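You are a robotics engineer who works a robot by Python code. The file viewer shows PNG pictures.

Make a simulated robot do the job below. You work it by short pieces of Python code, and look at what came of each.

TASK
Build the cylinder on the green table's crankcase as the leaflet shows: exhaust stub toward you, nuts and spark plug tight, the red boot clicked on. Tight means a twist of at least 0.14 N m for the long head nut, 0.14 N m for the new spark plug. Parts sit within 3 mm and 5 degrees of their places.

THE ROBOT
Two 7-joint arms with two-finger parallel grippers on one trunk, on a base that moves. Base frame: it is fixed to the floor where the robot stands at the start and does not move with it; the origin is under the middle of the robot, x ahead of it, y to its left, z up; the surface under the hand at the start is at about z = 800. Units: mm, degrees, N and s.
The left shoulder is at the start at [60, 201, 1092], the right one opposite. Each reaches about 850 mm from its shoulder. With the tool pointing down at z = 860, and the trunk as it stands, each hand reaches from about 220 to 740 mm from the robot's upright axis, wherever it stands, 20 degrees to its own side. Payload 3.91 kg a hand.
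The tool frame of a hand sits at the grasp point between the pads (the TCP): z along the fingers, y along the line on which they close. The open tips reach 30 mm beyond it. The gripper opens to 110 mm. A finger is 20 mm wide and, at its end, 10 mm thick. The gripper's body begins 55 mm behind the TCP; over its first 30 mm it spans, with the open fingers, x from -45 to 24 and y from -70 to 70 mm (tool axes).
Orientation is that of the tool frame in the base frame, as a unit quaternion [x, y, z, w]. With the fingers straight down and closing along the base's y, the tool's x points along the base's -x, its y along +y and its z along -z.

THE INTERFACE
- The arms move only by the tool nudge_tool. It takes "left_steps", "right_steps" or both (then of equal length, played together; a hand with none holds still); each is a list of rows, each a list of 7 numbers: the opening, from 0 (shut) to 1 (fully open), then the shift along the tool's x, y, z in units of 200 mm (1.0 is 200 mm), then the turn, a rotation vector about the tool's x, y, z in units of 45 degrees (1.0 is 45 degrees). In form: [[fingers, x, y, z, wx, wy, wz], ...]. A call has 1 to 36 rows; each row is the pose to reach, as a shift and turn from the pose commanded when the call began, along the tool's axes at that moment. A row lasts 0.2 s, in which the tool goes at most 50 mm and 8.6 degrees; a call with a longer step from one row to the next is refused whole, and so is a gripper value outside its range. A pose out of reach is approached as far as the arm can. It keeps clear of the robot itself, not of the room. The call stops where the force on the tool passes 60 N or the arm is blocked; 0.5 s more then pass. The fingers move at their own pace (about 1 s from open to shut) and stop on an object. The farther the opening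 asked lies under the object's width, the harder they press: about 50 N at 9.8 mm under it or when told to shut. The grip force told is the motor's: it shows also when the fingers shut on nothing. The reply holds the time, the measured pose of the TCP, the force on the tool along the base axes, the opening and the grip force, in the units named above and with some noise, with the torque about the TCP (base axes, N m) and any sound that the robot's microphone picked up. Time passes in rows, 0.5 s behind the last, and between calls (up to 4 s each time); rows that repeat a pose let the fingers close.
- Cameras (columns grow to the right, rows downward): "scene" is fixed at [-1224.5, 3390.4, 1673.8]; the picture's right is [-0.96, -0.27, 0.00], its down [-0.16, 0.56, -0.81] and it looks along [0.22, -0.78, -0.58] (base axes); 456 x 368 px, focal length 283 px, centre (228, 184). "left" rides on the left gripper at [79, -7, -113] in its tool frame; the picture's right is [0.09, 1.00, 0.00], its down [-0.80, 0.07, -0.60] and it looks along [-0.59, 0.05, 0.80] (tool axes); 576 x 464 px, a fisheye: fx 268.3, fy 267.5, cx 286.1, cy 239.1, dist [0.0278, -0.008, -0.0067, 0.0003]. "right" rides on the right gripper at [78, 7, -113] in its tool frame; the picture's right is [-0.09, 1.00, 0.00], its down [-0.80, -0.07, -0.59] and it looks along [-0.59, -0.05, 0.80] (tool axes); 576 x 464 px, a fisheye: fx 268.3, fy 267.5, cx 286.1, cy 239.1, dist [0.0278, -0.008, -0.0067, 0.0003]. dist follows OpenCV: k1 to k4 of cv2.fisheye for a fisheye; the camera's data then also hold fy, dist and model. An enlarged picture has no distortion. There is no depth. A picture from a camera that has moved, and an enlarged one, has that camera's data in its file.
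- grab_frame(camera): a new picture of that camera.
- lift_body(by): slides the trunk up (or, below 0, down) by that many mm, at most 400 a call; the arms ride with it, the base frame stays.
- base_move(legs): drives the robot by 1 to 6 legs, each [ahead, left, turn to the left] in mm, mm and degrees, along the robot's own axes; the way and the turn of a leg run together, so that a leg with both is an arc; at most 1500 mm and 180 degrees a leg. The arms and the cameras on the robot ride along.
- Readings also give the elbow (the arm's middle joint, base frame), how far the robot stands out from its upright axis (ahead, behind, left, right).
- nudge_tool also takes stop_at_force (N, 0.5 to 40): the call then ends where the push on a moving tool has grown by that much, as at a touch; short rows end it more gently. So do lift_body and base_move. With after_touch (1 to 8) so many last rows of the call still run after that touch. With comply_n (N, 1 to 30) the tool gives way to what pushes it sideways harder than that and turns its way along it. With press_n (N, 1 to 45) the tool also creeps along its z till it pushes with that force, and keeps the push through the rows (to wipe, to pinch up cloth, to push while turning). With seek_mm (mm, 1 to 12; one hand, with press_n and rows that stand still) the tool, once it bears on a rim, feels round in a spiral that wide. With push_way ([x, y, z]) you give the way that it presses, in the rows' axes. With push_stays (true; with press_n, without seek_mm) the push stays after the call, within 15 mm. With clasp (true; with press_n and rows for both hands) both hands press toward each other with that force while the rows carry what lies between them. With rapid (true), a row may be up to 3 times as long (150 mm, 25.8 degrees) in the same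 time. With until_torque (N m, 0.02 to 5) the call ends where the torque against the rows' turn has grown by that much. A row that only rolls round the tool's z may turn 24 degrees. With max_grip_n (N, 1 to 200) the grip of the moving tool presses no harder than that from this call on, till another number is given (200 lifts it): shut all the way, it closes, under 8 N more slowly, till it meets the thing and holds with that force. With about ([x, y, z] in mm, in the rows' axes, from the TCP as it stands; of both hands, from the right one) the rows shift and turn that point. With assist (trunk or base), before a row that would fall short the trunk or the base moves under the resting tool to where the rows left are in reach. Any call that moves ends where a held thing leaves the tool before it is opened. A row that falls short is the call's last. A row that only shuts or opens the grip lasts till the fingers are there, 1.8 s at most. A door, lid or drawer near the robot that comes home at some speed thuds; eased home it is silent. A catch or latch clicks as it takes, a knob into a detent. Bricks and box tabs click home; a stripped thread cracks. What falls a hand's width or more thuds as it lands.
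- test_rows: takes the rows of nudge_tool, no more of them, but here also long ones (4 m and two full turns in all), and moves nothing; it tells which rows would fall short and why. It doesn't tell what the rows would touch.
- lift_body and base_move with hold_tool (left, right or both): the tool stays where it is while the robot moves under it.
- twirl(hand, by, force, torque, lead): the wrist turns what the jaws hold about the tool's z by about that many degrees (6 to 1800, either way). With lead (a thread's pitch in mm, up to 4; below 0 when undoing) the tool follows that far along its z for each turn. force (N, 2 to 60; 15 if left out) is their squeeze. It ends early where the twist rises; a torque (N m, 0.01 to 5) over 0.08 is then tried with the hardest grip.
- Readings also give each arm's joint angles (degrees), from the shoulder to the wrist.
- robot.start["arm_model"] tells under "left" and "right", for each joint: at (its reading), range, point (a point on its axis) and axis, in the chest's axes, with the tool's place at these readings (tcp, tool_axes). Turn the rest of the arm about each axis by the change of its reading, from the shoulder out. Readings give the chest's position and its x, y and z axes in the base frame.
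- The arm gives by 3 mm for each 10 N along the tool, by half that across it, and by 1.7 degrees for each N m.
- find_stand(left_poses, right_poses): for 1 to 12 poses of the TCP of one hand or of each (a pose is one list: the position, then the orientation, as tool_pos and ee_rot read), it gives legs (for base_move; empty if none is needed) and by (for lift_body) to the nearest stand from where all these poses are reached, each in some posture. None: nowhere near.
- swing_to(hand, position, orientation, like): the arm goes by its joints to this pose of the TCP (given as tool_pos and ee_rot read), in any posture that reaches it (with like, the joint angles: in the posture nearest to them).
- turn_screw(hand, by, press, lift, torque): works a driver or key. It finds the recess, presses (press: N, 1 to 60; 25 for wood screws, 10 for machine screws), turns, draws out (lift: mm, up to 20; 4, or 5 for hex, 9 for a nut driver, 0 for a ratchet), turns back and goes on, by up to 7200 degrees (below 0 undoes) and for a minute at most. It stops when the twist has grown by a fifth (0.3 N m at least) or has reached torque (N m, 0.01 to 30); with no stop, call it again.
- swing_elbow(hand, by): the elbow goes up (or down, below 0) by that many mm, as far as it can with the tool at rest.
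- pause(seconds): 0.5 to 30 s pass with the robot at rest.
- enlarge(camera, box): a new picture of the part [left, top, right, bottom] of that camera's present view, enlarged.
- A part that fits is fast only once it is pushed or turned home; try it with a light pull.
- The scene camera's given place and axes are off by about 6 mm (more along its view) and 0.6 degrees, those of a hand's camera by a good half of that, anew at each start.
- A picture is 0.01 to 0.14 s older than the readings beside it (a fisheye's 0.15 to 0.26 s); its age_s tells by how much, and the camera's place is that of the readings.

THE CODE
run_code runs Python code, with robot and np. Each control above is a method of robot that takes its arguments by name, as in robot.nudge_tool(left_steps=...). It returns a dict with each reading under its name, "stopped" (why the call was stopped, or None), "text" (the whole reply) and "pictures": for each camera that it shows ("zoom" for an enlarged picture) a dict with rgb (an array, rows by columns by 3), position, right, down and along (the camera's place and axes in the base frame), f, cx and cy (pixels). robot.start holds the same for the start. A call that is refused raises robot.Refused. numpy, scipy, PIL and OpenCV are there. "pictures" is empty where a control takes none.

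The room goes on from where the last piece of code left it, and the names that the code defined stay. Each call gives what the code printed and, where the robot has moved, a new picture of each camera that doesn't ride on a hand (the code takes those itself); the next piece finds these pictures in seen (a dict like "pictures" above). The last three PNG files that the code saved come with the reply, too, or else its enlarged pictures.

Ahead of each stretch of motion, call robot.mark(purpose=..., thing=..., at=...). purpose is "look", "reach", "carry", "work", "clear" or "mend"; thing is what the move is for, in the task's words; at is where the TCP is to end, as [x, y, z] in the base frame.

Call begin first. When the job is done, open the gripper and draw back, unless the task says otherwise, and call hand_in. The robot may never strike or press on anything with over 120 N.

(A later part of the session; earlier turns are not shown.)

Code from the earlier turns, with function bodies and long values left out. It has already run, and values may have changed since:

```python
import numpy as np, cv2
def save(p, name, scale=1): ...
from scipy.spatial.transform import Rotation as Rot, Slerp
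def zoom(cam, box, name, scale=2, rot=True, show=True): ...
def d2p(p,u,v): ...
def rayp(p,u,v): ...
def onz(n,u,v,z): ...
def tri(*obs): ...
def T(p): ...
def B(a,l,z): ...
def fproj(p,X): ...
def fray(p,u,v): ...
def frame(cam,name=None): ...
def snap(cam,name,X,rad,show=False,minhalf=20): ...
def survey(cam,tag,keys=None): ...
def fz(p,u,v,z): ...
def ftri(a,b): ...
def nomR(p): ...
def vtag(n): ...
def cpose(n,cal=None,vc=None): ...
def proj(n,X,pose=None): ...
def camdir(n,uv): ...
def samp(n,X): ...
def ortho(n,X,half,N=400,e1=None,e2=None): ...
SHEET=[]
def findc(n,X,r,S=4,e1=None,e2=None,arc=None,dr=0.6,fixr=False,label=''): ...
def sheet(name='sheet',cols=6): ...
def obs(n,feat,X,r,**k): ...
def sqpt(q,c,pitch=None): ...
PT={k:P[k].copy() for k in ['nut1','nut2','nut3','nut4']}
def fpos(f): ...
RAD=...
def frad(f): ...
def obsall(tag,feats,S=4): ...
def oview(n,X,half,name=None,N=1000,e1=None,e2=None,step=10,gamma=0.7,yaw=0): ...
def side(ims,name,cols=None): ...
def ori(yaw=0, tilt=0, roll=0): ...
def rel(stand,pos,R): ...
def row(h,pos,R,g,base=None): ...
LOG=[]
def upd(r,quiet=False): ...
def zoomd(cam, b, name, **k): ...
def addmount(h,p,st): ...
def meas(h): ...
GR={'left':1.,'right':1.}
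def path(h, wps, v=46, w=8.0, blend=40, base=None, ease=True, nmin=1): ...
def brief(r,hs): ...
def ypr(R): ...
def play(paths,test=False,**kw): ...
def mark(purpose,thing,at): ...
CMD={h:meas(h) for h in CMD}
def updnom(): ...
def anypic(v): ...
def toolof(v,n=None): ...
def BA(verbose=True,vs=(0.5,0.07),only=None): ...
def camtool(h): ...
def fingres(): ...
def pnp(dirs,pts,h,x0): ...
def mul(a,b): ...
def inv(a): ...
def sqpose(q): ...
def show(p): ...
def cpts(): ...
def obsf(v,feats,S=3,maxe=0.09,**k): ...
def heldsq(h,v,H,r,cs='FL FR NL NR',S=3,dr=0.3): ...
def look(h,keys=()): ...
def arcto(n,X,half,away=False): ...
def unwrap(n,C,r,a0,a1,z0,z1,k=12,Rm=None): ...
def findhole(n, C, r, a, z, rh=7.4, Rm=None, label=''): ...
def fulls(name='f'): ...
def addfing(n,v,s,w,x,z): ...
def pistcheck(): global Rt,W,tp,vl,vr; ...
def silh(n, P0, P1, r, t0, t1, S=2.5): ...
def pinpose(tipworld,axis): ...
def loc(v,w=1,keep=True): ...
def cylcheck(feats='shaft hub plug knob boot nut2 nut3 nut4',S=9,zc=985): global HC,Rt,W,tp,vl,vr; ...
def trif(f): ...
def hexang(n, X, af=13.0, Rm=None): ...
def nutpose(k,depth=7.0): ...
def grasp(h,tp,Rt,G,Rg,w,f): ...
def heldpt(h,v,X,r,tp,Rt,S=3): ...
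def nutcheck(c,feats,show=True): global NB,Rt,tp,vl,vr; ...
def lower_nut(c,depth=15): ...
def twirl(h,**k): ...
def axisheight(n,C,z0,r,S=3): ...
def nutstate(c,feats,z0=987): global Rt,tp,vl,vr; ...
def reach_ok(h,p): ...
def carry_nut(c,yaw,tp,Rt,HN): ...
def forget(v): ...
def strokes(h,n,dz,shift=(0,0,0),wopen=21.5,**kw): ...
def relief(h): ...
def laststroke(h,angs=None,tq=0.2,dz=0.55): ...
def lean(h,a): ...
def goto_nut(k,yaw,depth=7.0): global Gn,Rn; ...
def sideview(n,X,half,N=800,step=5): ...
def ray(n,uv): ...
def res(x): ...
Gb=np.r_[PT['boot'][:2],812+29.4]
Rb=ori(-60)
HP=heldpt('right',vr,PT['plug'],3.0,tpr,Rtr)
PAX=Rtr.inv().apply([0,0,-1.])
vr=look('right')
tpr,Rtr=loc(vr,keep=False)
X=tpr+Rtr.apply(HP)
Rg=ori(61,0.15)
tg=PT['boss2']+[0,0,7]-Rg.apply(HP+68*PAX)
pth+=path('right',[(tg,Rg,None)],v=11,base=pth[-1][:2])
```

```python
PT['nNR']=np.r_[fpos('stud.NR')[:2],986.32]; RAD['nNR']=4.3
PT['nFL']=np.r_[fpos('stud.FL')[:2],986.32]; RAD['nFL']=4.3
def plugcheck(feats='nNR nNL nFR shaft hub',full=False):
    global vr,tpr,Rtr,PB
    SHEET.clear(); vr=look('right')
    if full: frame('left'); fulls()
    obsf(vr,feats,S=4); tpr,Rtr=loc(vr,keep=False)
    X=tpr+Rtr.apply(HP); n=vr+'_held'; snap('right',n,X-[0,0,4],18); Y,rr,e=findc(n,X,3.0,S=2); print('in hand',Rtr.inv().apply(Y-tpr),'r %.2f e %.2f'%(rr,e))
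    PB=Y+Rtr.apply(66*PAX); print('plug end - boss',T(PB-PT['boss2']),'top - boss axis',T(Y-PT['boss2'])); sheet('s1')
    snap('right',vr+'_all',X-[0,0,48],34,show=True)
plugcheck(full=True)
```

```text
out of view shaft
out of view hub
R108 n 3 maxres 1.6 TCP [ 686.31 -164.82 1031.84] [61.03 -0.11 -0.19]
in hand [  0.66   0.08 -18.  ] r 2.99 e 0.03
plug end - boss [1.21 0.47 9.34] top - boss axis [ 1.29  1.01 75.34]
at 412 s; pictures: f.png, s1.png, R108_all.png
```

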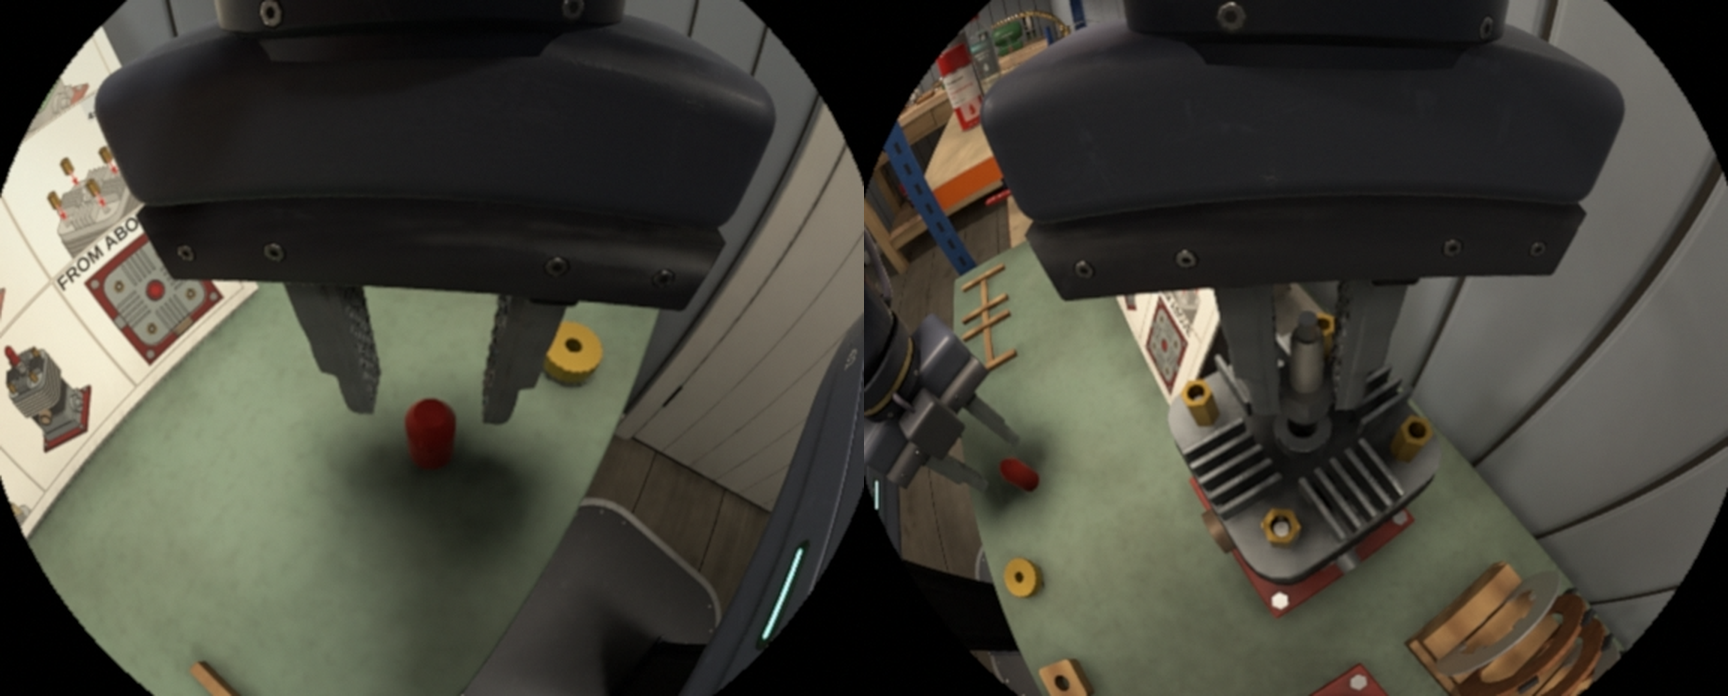

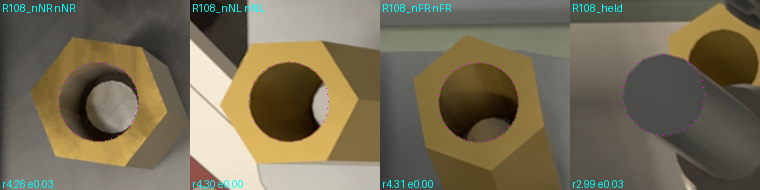

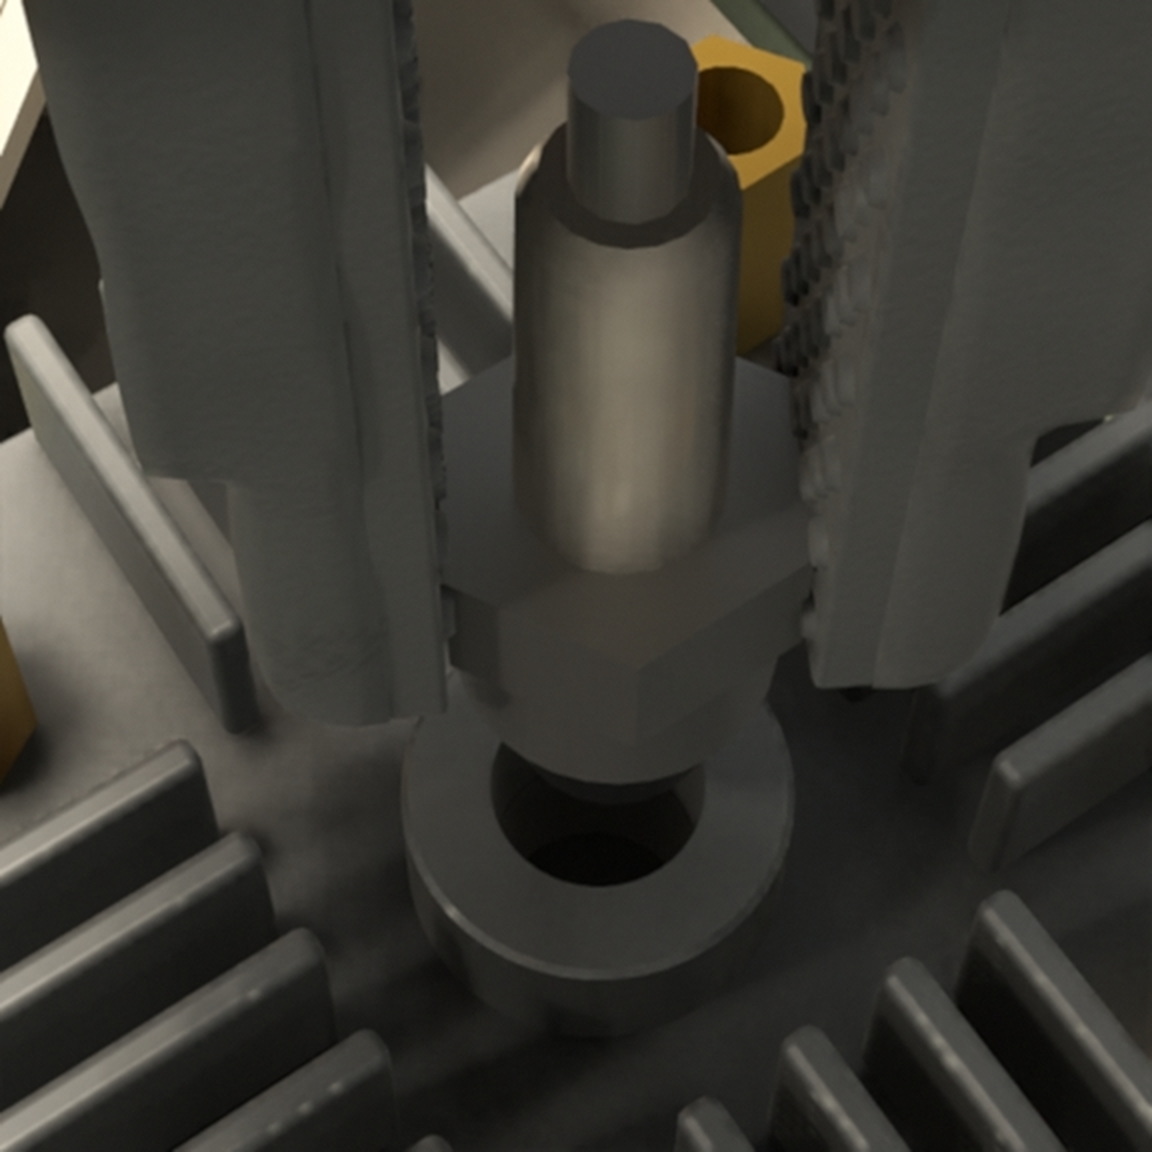

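```python
CMD['right']=(tpr,Rtr); Rg=ori(61,0.15)
p1=np.r_[PT['boss2'][:2],PB[2]]-Rg.apply(HP+66*PAX); print(T(p1-tpr))
r=play({'right':[(p1-[0,0,d],Rg,0.) for d in np.arange(2,20.1,2)]},stop_at_force=4)
```

```text
[-1.2  -0.69  0.  ]
t 413.9 stopped: stopped in row 10 (right hand): the force on the tool changed by as much as was asked; the commanded pose now lies on the row's line, as far along as the tool got
  right T [ 685.57 -166.18 1018.2 ] ypr [61.05  0.08  0.22] F [ 0.43 -0.26 -0.5 ] M [-0.07 -0.05  0.  ] w 20.0 gf 24.2
  >> ["right joints allow a turn about the tool's z of: [250.0, -140.0]", 'stops so far: 1, the hardest at 63 N', "stopped in row 10 (right hand): the force on the tool changed by as much as was asked; the commanded pose now lies on the row's line, as far along as the tool got"]
at 414 s; pictures: scene
```

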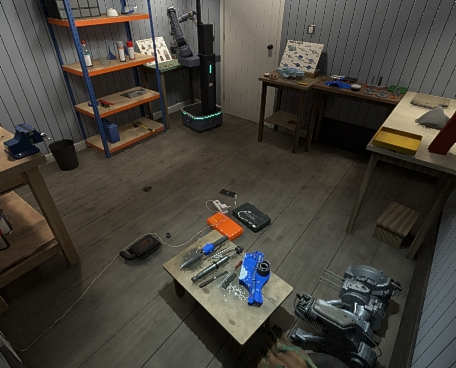

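```python
plugcheck('nNR nNL nFR knob')
```

```text
R109 n 4 maxres 1.2 TCP [ 684.9  -165.79 1017.46] [61.03  0.03  0.21]
in hand [  0.69   0.17 -18.  ] r 3.03 e 0.06
plug end - boss [-0.53 -0.23 -5.04] top - boss axis [-0.14 -0.05 60.95]
at 414 s; pictures: s1.png, R109_all.png
```

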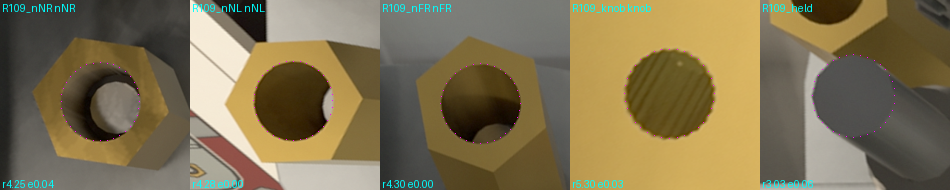

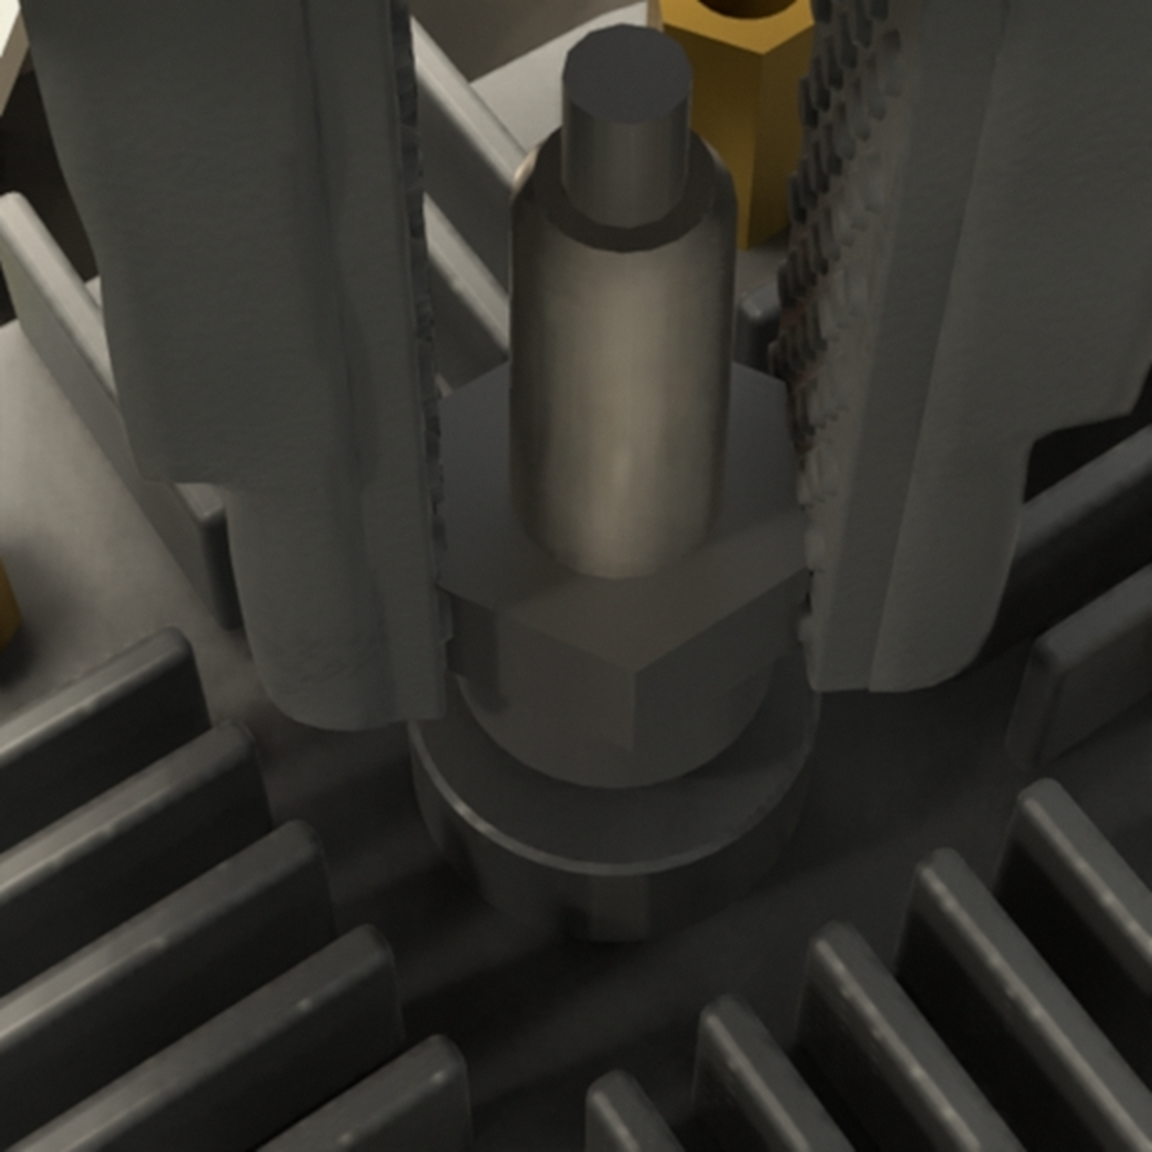

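```python
mark('work','new spark plug',PT['boss2']+[0,0,38])
r=strokes('right',2,0.6,shift=B(-0.2,-0.4,-0.5),wopen=31,max_grip_n=18)
```

```text
t 425.0 stopped: None
  right T [ 684.74 -165.98 1016.3 ] ypr [60.79  0.15  0.07] F [ 1.32 -0.33  0.3 ] M [-0.01 -0.08 -0.02] w 19.9 gf 14.5
  >> ["right joints allow a turn about the tool's z of: [250.0, -140.0]", 'stops so far: 1, the hardest at 63 N']
at 425 s; pictures: scene
```

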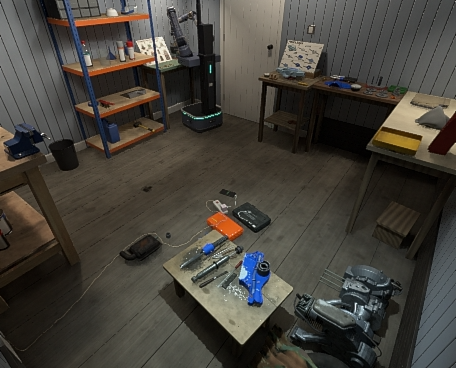

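```python
def plugstate(z0,feats='nNR nNL nFR knob'):
    global vr,tpr,Rtr
    SHEET.clear(); vr=look('right'); obsf(vr,feats,S=4); tpr,Rtr=loc(vr,keep=False); C=PT['boss2']
    n=vr+'_held'; snap('right',n,np.r_[C[:2],z0-4],18); z,off,rr,e=axisheight(n,C,z0,3.0)
    snap('right',vr+'_all',np.r_[C[:2],z0-48],34,show=True)
    print('plug top %.2f (seated ~1030.5) off %.2f r %.2f e %.2f; tips z %.2f (hex bottom %.2f)'%(z,off,rr,e,tpr[2]-29.4,z-47),'tip axis - boss',T(tpr+Rtr.apply([0,0,24])-C)[:2],'hex',hexang(vr+'_all',np.r_[C[:2],z-37],20.8),'fingers',(ypr(Rtr)[0]+90)%60); sheet('s1')
plugstate(1034.2)
```

```text
R110 n 4 maxres 2.0 TCP [ 684.83 -165.75 1015.88] [60.89  0.16  0.02]
plug top 1034.13 (seated ~1030.5) off 0.10 r 3.02 e 0.03; tips z 986.48 (hex bottom 987.13) tip axis - boss [0.26 0.62] hex (np.float64(31.5), np.float64(20.8)) fingers 30.888670835391338
at 425 s; pictures: R110_all.png, s1.png
```

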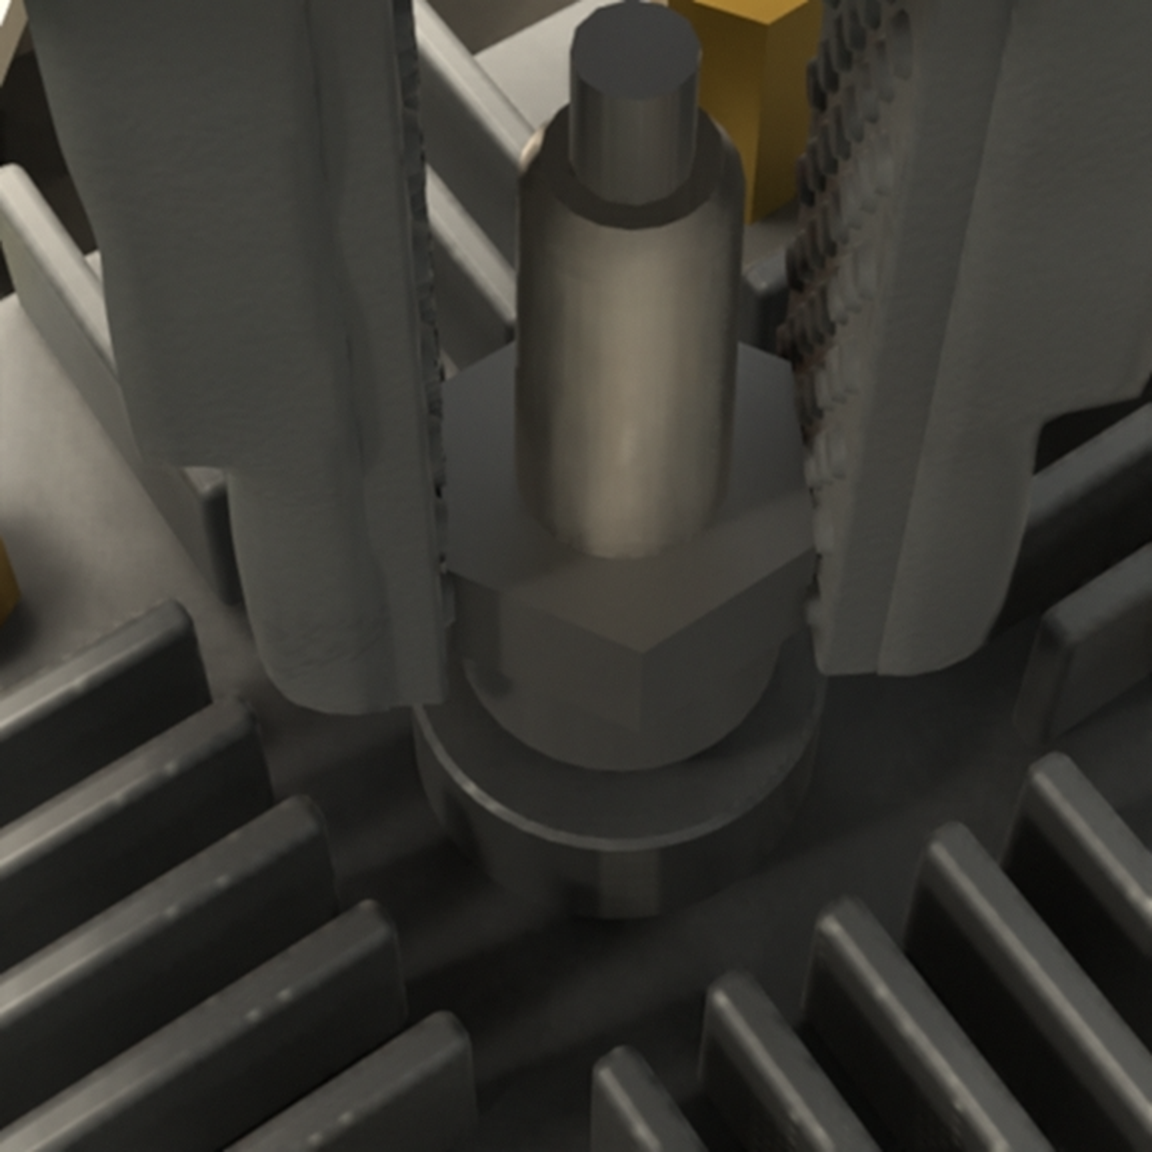

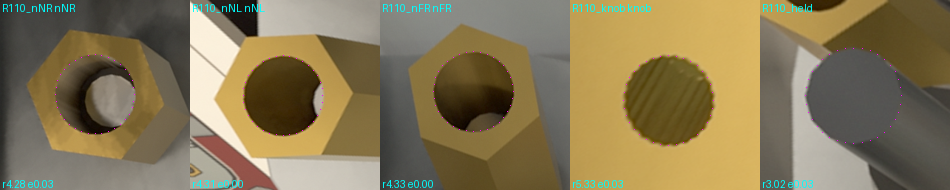

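```python
r=strokes('right',2,0.55,shift=B(-0.15,-0.5,0),wopen=31,max_grip_n=18)
if not r['stopped'] and abs(r['right_moment'][2])<0.1: r=strokes('right',2,0.55,shift=relief('right'),wopen=31,max_grip_n=18)
```

```text
t 436.3 stopped: None
  right T [ 684.61 -166.46 1015.8 ] ypr [61.04  0.22  0.29] F [-1.34  2.26  0.1 ] M [-0.03 -0.06 -0.02] w 19.9 gf 14.7
  >> ["right joints allow a turn about the tool's z of: [250.0, -140.0]", 'stops so far: 1, the hardest at 63 N']
t 447.9 stopped: None
  right T [ 683.99 -166.28 1014.3 ] ypr [60.9   0.18  0.18] F [ 2.7  -2.68  0.4 ] M [ 0.01 -0.04  0.01] w 19.9 gf 14.4
  >> ["right joints allow a turn about the tool's z of: [250.0, -140.0]", 'stops so far: 1, the hardest at 63 N']
at 448 s; pictures: scene
```

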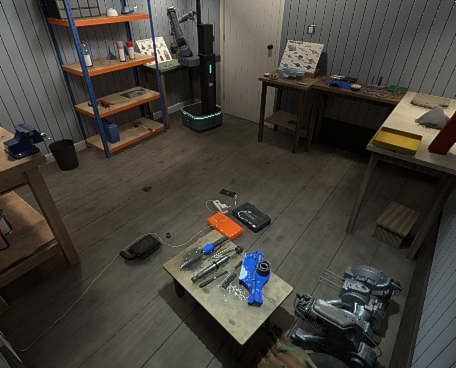

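```python
plugstate(1031.7)
```

```text
R111 n 4 maxres 1.4 TCP [ 684.23 -166.9  1014.07] [61.01  0.16  0.14]
plug top 1031.66 (seated ~1030.5) off 0.17 r 3.01 e 0.04; tips z 984.67 (hex bottom 984.66) tip axis - boss [-0.39 -0.51] hex (np.float64(32.0), np.float64(20.8)) fingers 31.00927973186745
at 448 s; pictures: R111_all.png, s1.png
```

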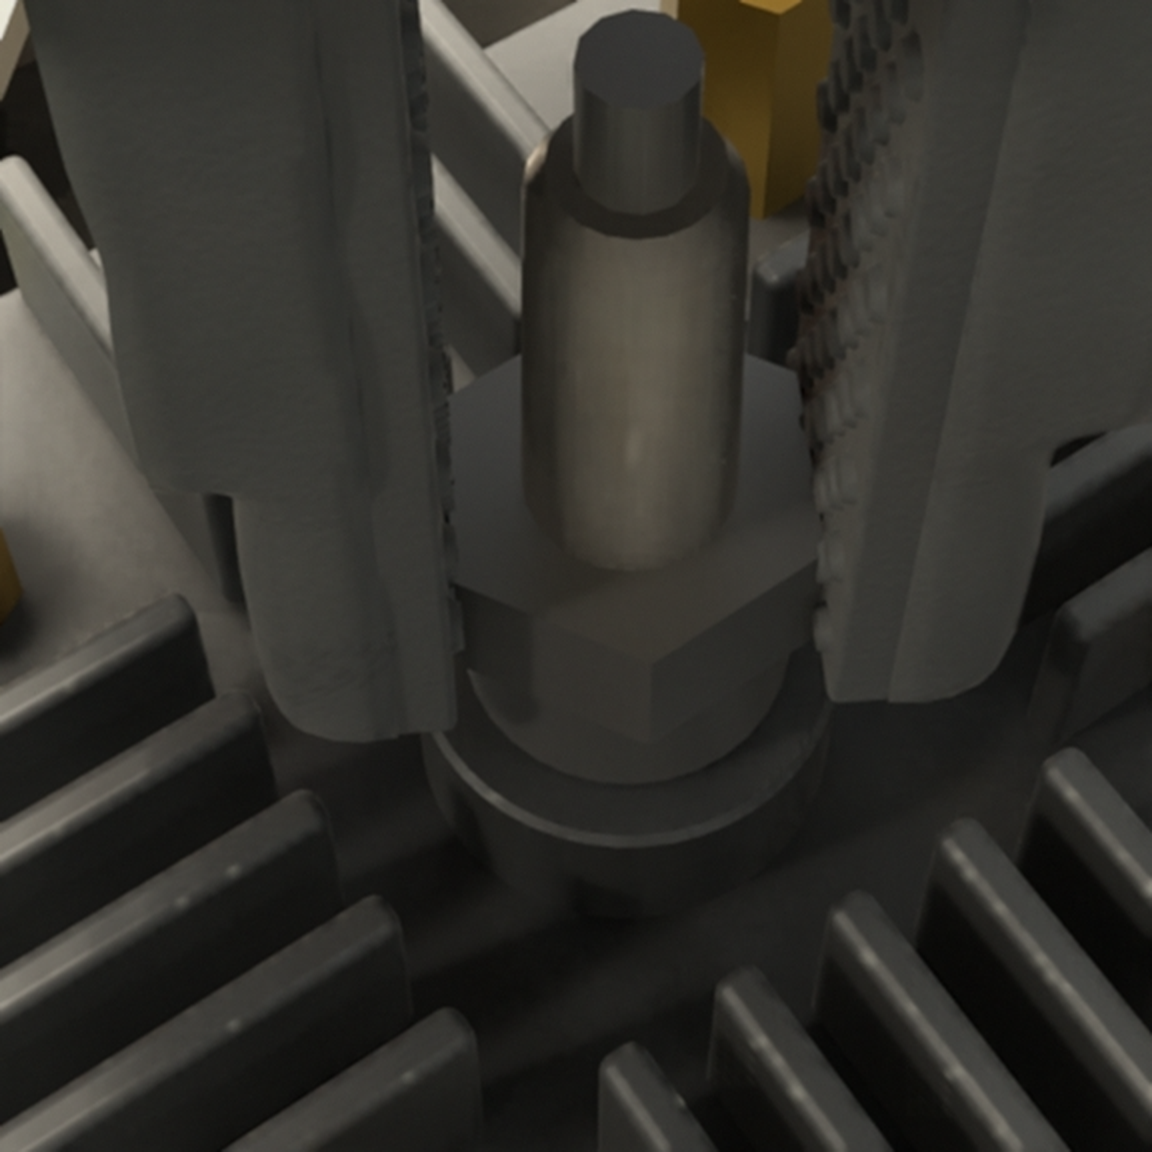

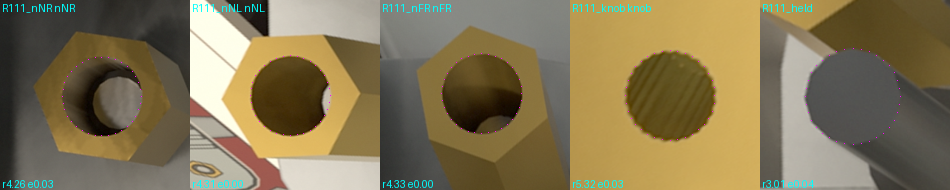

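```python
r=strokes('right',1,0.7,shift=B(0.4,0.2,0),wopen=31,max_grip_n=18)
if not r['stopped']: r=laststroke('right',angs=[16,38,60,82,104,122,136,146,152]+list(np.arange(156,209,2.)))
```

```text
t 453.7 stopped: None
  right T [ 683.94 -165.87 1014.7 ] ypr [60.9   0.15  0.07] F [ 1.37 -0.2   2.5 ] M [ 0.03 -0.07  0.01] w 20.1 gf 15.0
  >> ["right joints allow a turn about the tool's z of: [250.0, -140.0]", 'stops so far: 1, the hardest at 63 N']
t 459.6 stopped: stopped in row 18 (right hand): the torque grew by the amount asked; the commanded pose is now the measured one
  right T [ 684.01 -166.06 1012.7 ] ypr [-109.59    0.15    0.06] F [ 1.07 -2.37 -0.2 ] M [-0.01 -0.07 -0.18] w 19.4 gf 49.5
  >> ["right joints allow a turn about the tool's z of: [80.0, -310.0]", 'stops so far: 1, the hardest at 63 N', 'stopped in row 18 (right hand): the torque grew by the amount asked; the commanded pose is now the measured one']
turned 170.485436460296
at 460 s; pictures: scene
```

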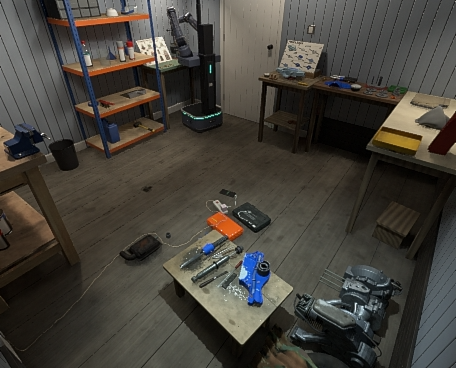

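```python
r=lean('right',1.6)
```

```text
t 460.0 stopped: None
  right T [ 684.01 -166.06 1012.7 ] ypr [-110.1     0.21   -0.09] F [ 1.42 -1.91  0.1 ] M [-0.01 -0.04  0.18] w 19.4 gf 49.6
  >> ["right joints allow a turn about the tool's z of: [80.0, -310.0]", 'stops so far: 1, the hardest at 63 N']
at 460 s; pictures: scene
```

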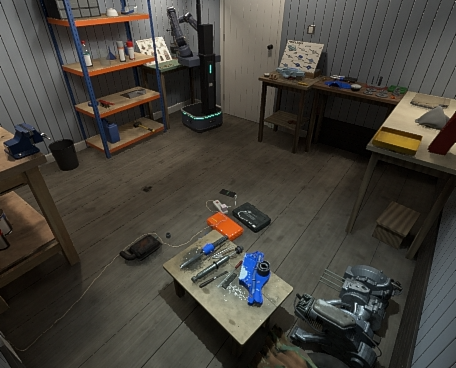

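```python
plugstate(1030.5,'nFL nNL nFR knob'); frame('left'); fulls()
```

```text
R112 n 4 maxres 3.7 TCP [ 684.46 -166.22 1013.15] [-109.8     0.23    0.05]
plug top 1030.24 (seated ~1030.5) off 0.17 r 2.97 e 0.03; tips z 983.75 (hex bottom 983.24) tip axis - boss [-0.16 -0.02] hex (np.float64(41.5), np.float64(20.900000000000002)) fingers 40.19556319168272
at 460 s; pictures: R112_all.png, s1.png, f.png
```

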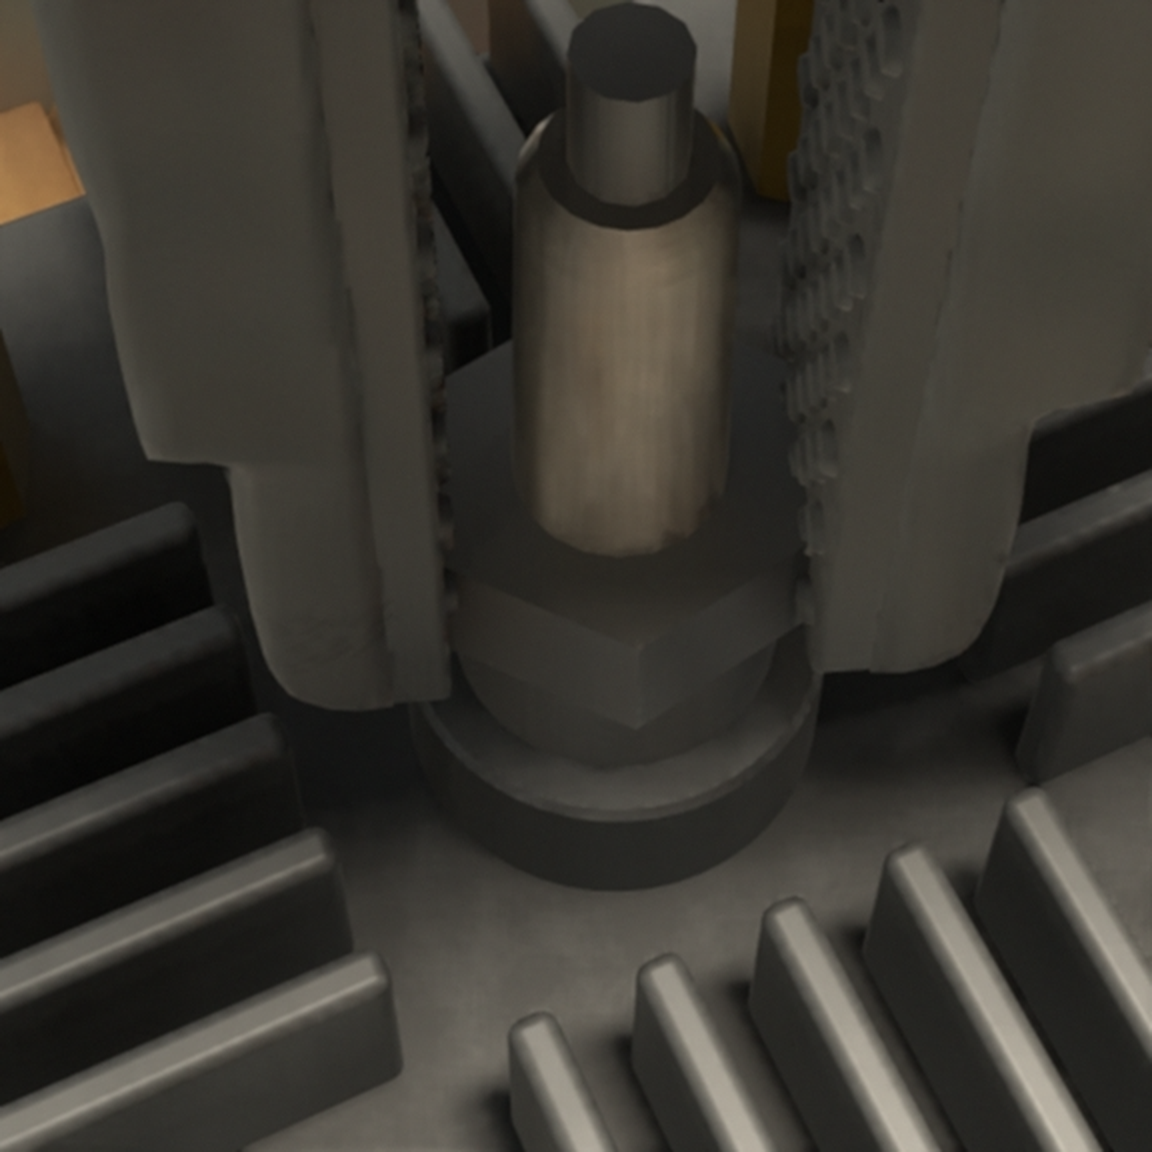

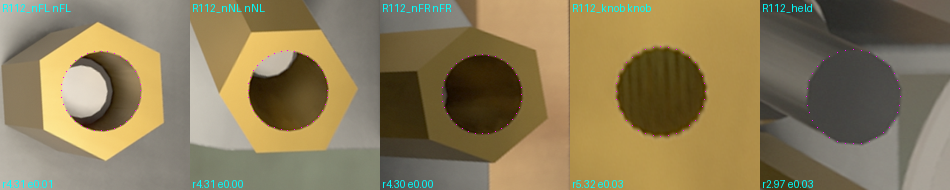

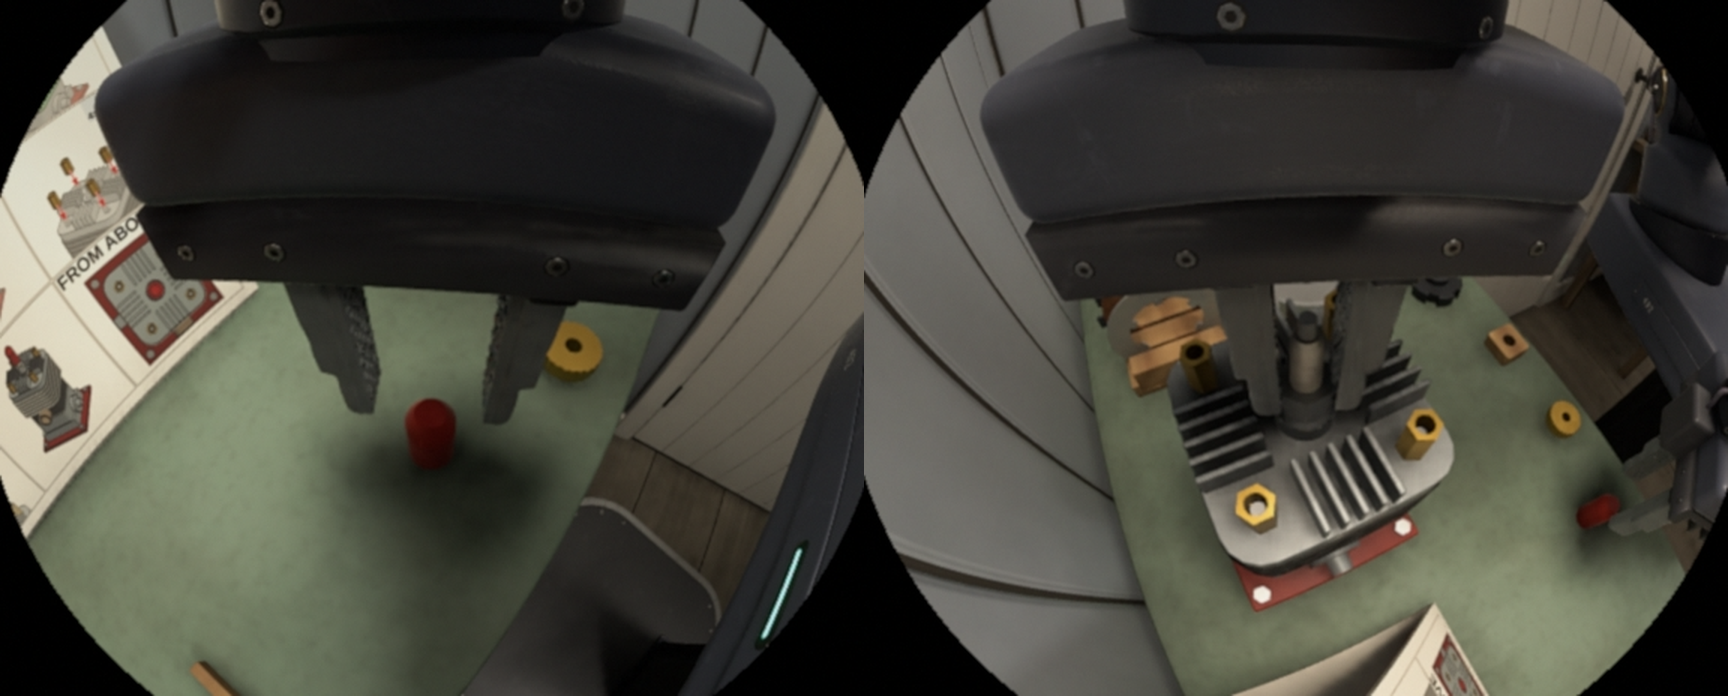

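```python
q=robot.grab_frame(camera='right'); print([k for k in q]); print(q['text'][:400])
if 'right_moment' in q: print([robot.grab_frame(camera='right')['right_moment'][2] for i in range(6)])
fr=[l['right_moment'][2] for l in LOG if 140<l['time_s']<404]; print('free-air twist',np.mean(fr),np.std(fr))
```

```text
['stopped', 'text', 'taken', 'pictures']
taken
free-air twist -0.0021621621621621618 0.02028648000518401
at 460 s; pictures: none, as the robot has not moved
```

```python
r=lean('right',0.5)
```

```text
t 460.3 stopped: None
  right T [ 684.01 -166.06 1012.7 ] ypr [-110.71    0.1    -0.05] F [ 1.25 -1.76  1.  ] M [ 0.03 -0.02  0.21] w 19.4 gf 50.2
  >> ["right joints allow a turn about the tool's z of: [80.0, -310.0]", 'stops so far: 1, the hardest at 63 N']
at 460 s; pictures: scene
```

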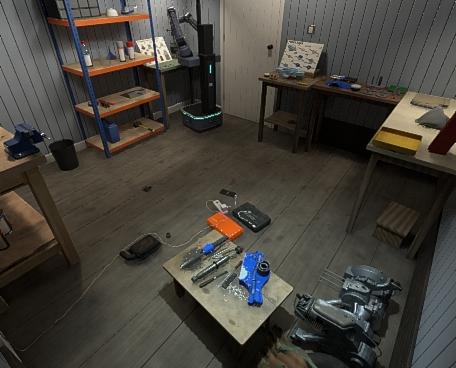

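```python
R0=Rot.from_euler('z',-111.6-ypr(Rtr)[0],degrees=True)*Rtr; CMD['right']=(tpr,R0)
g=GR['right']=34/110; Pc=B(520,-360,1065)
pr=[(tpr,R0,g)]+[(tpr+[0,0,d],R0,g) for d in (5,14)]
pr+=path('right',[(tpr+[0,0,80],None,55),(Pc,ori(-30),70)],v=36,blend=22,base=pr[-1][:2])
print([tuple(T(q[0]).round().astype(int).tolist()) for q in pr])
if reach_ok('right',pr): mark('clear','new spark plug',Pc); r=play({'right':pr})
```

```text
[(684, -166, 1013), (684, -166, 1018), (684, -166, 1027), (684, -166, 1041), (684, -166, 1067), (680, -172, 1090), (666, -188, 1090), (651, -206, 1087), (636, -223, 1085), (621, -241, 1082), (606, -259, 1080), (591, -277, 1077), (576, -294, 1075), (561, -312, 1072), (546, -330, 1069), (533, -345, 1067), (524, -355, 1066), (520, -360, 1065)]
18 every row is in reach
t 465.0 stopped: None
  right T [ 520.57 -361.62 1065.1 ] ypr [-29.7    0.16   0.2 ] F [ 0.2  0.3 -0.1] M [0.02 0.04 0.01] w 69.4 gf 0.1
  >> ["right joints allow a turn about the tool's z of: [210.0, -200.0]", 'stops so far: 1, the hardest at 63 N']
at 465 s; pictures: scene
```

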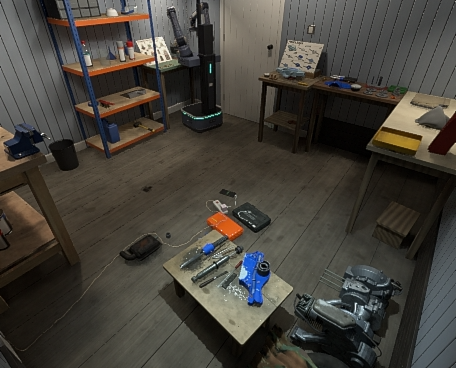

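```python
SHEET.clear(); vr=look('right'); vl=look('left'); fulls(); obsf(vl,'boot knob',S=4); tp,Rt=loc(vl,keep=False)
obsf(vr,'nNR nFR nNL shaft hub knob',S=4); tpr,Rtr=loc(vr,keep=False)
TOP=np.r_[PT['boss2'][:2],1030.3]
snap('right',vr+'_c',TOP-[0,0,30],60,show=True)
Y,rr,e=findc(vr+'_c',TOP,3.0,S=2); print(T(Y),rr,e)
sideview('R103_boot',PT['boot']-[0,0,22],30,N=700,step=5).save('o1.png')
```

```text
L114 n 2 maxres 1.5 TCP [464.59 -21.07 887.88] [-59.95   0.07  -0.04]
out of view knob
R113 n 5 maxres 1.2 TCP [ 520.78 -361.36 1064.2 ] [-29.77   0.13   0.25]
[ 684.77 -166.02 1030.3 ] 3.025877271105787 0.03018958892005985
at 465 s; pictures: f.png, R113_c.png, o1.png
```

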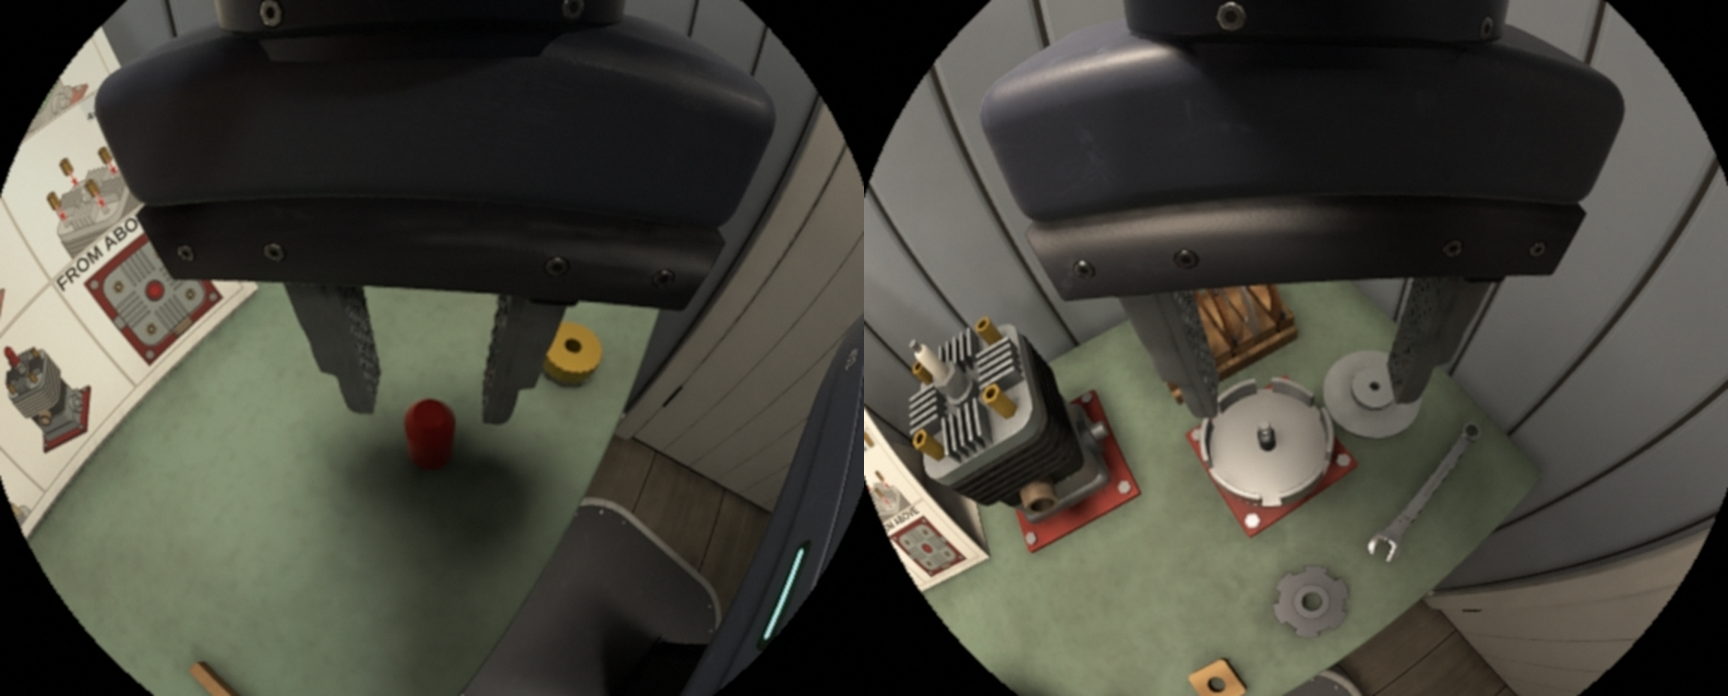

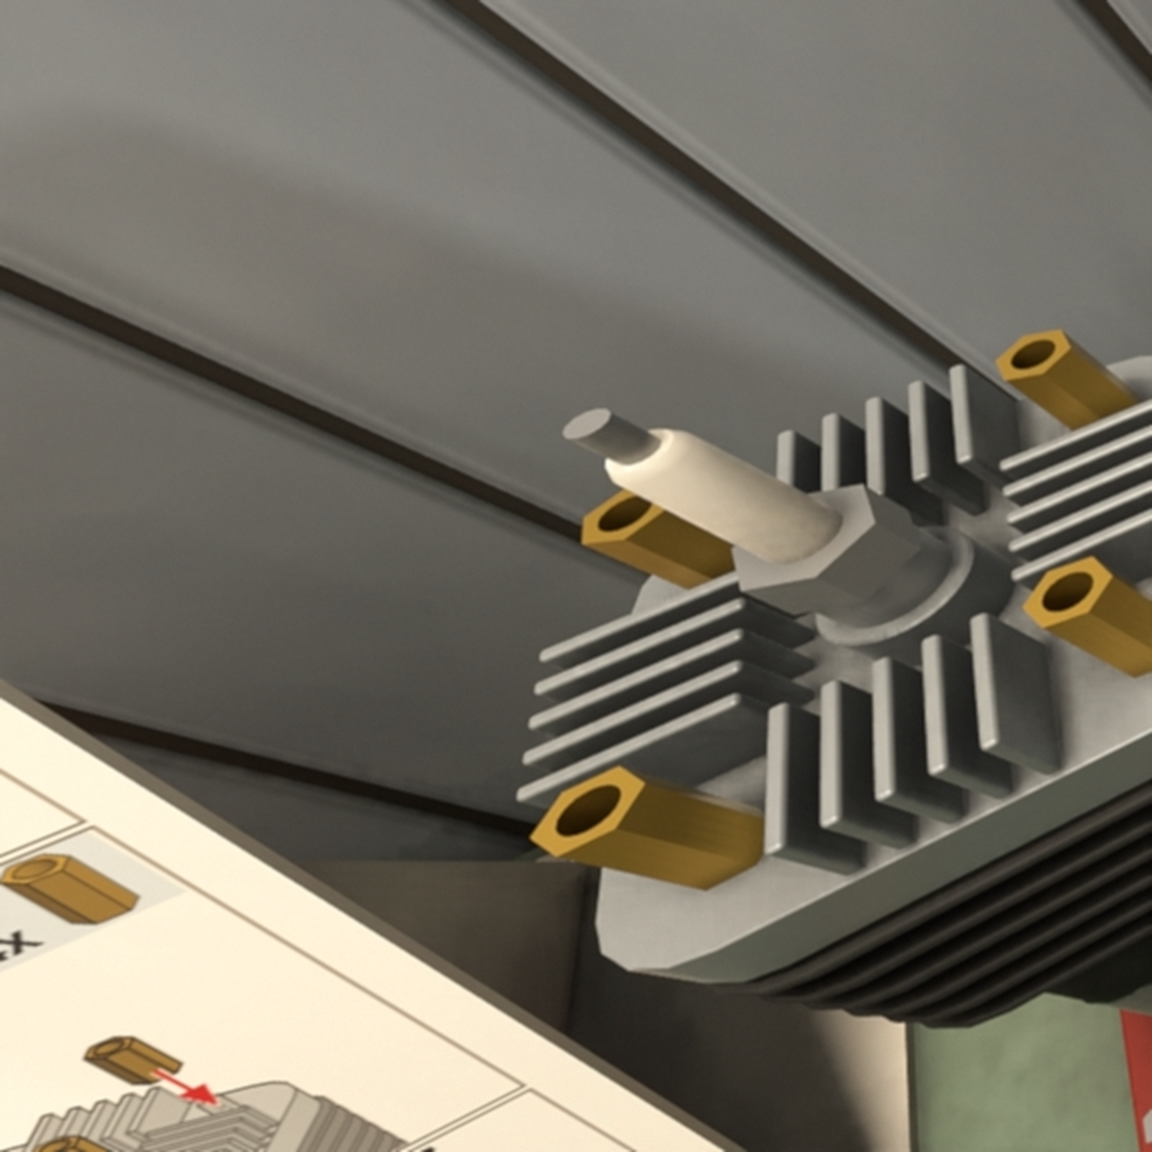

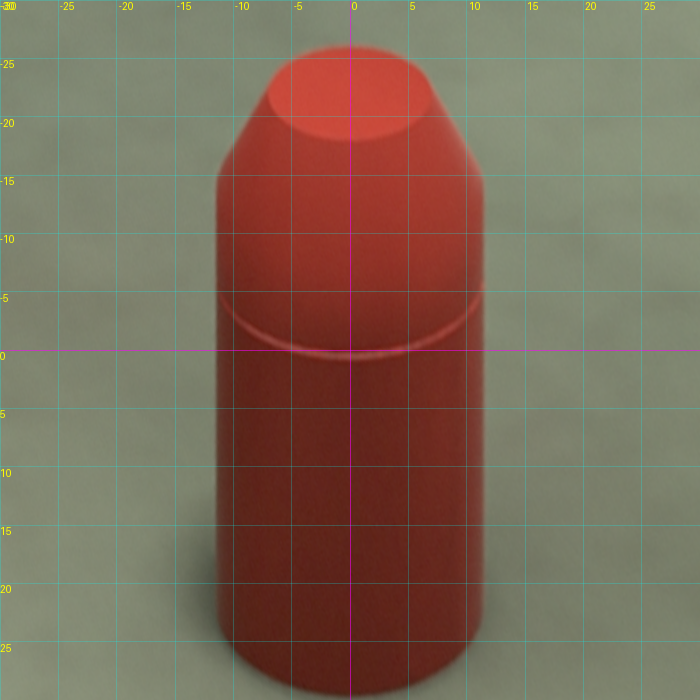

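```python
mark('reach','red boot',Gb); r=grasp('left',tp,Rt,Gb+[0,0,1],Rb,36,45)
```

```text
t 468.1 stopped: None
  left T [463.23 -20.03 842.8 ] ypr [-59.97  -0.09  -0.08] F [-0.76 -0.52  0.  ] M [-0.02  0.01  0.01] w 21.8 gf 49.8
  >> ["left joints allow a turn about the tool's z of: [210.0, -260.0]", 'stops so far: 1, the hardest at 63 N']
at 468 s; pictures: scene
```

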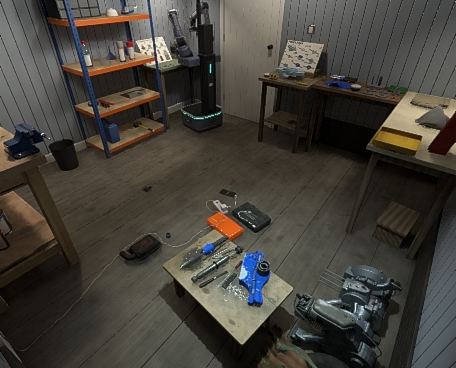

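```python
SHEET.clear(); vl=look('left'); obsf(vl,'boot knob',S=4); tp,Rt=loc(vl,keep=False); HB=heldpt('left',vl,PT['boot'],7.0,tp,Rt); sheet('s1'); BAX=Rt.inv().apply([0,0,-1.])
snap('left',vl+'_all',PT['boot']-[0,0,22],34); sideview(vl+'_all',PT['boot']-[0,0,30],42,N=800,step=5).save('o1.png')
```

```text
dropped knob 5.26 0.37
L115 n 1 maxres 1.6 TCP [464.28 -20.14 843.07] [-59.94  -0.08  -0.01]
in hand [-0.67  0.11 -1.23] r 7.03 e 0.03 at [464.71 -20.66 844.3 ]
at 468 s; pictures: L115_held.png, s1.png, o1.png
```

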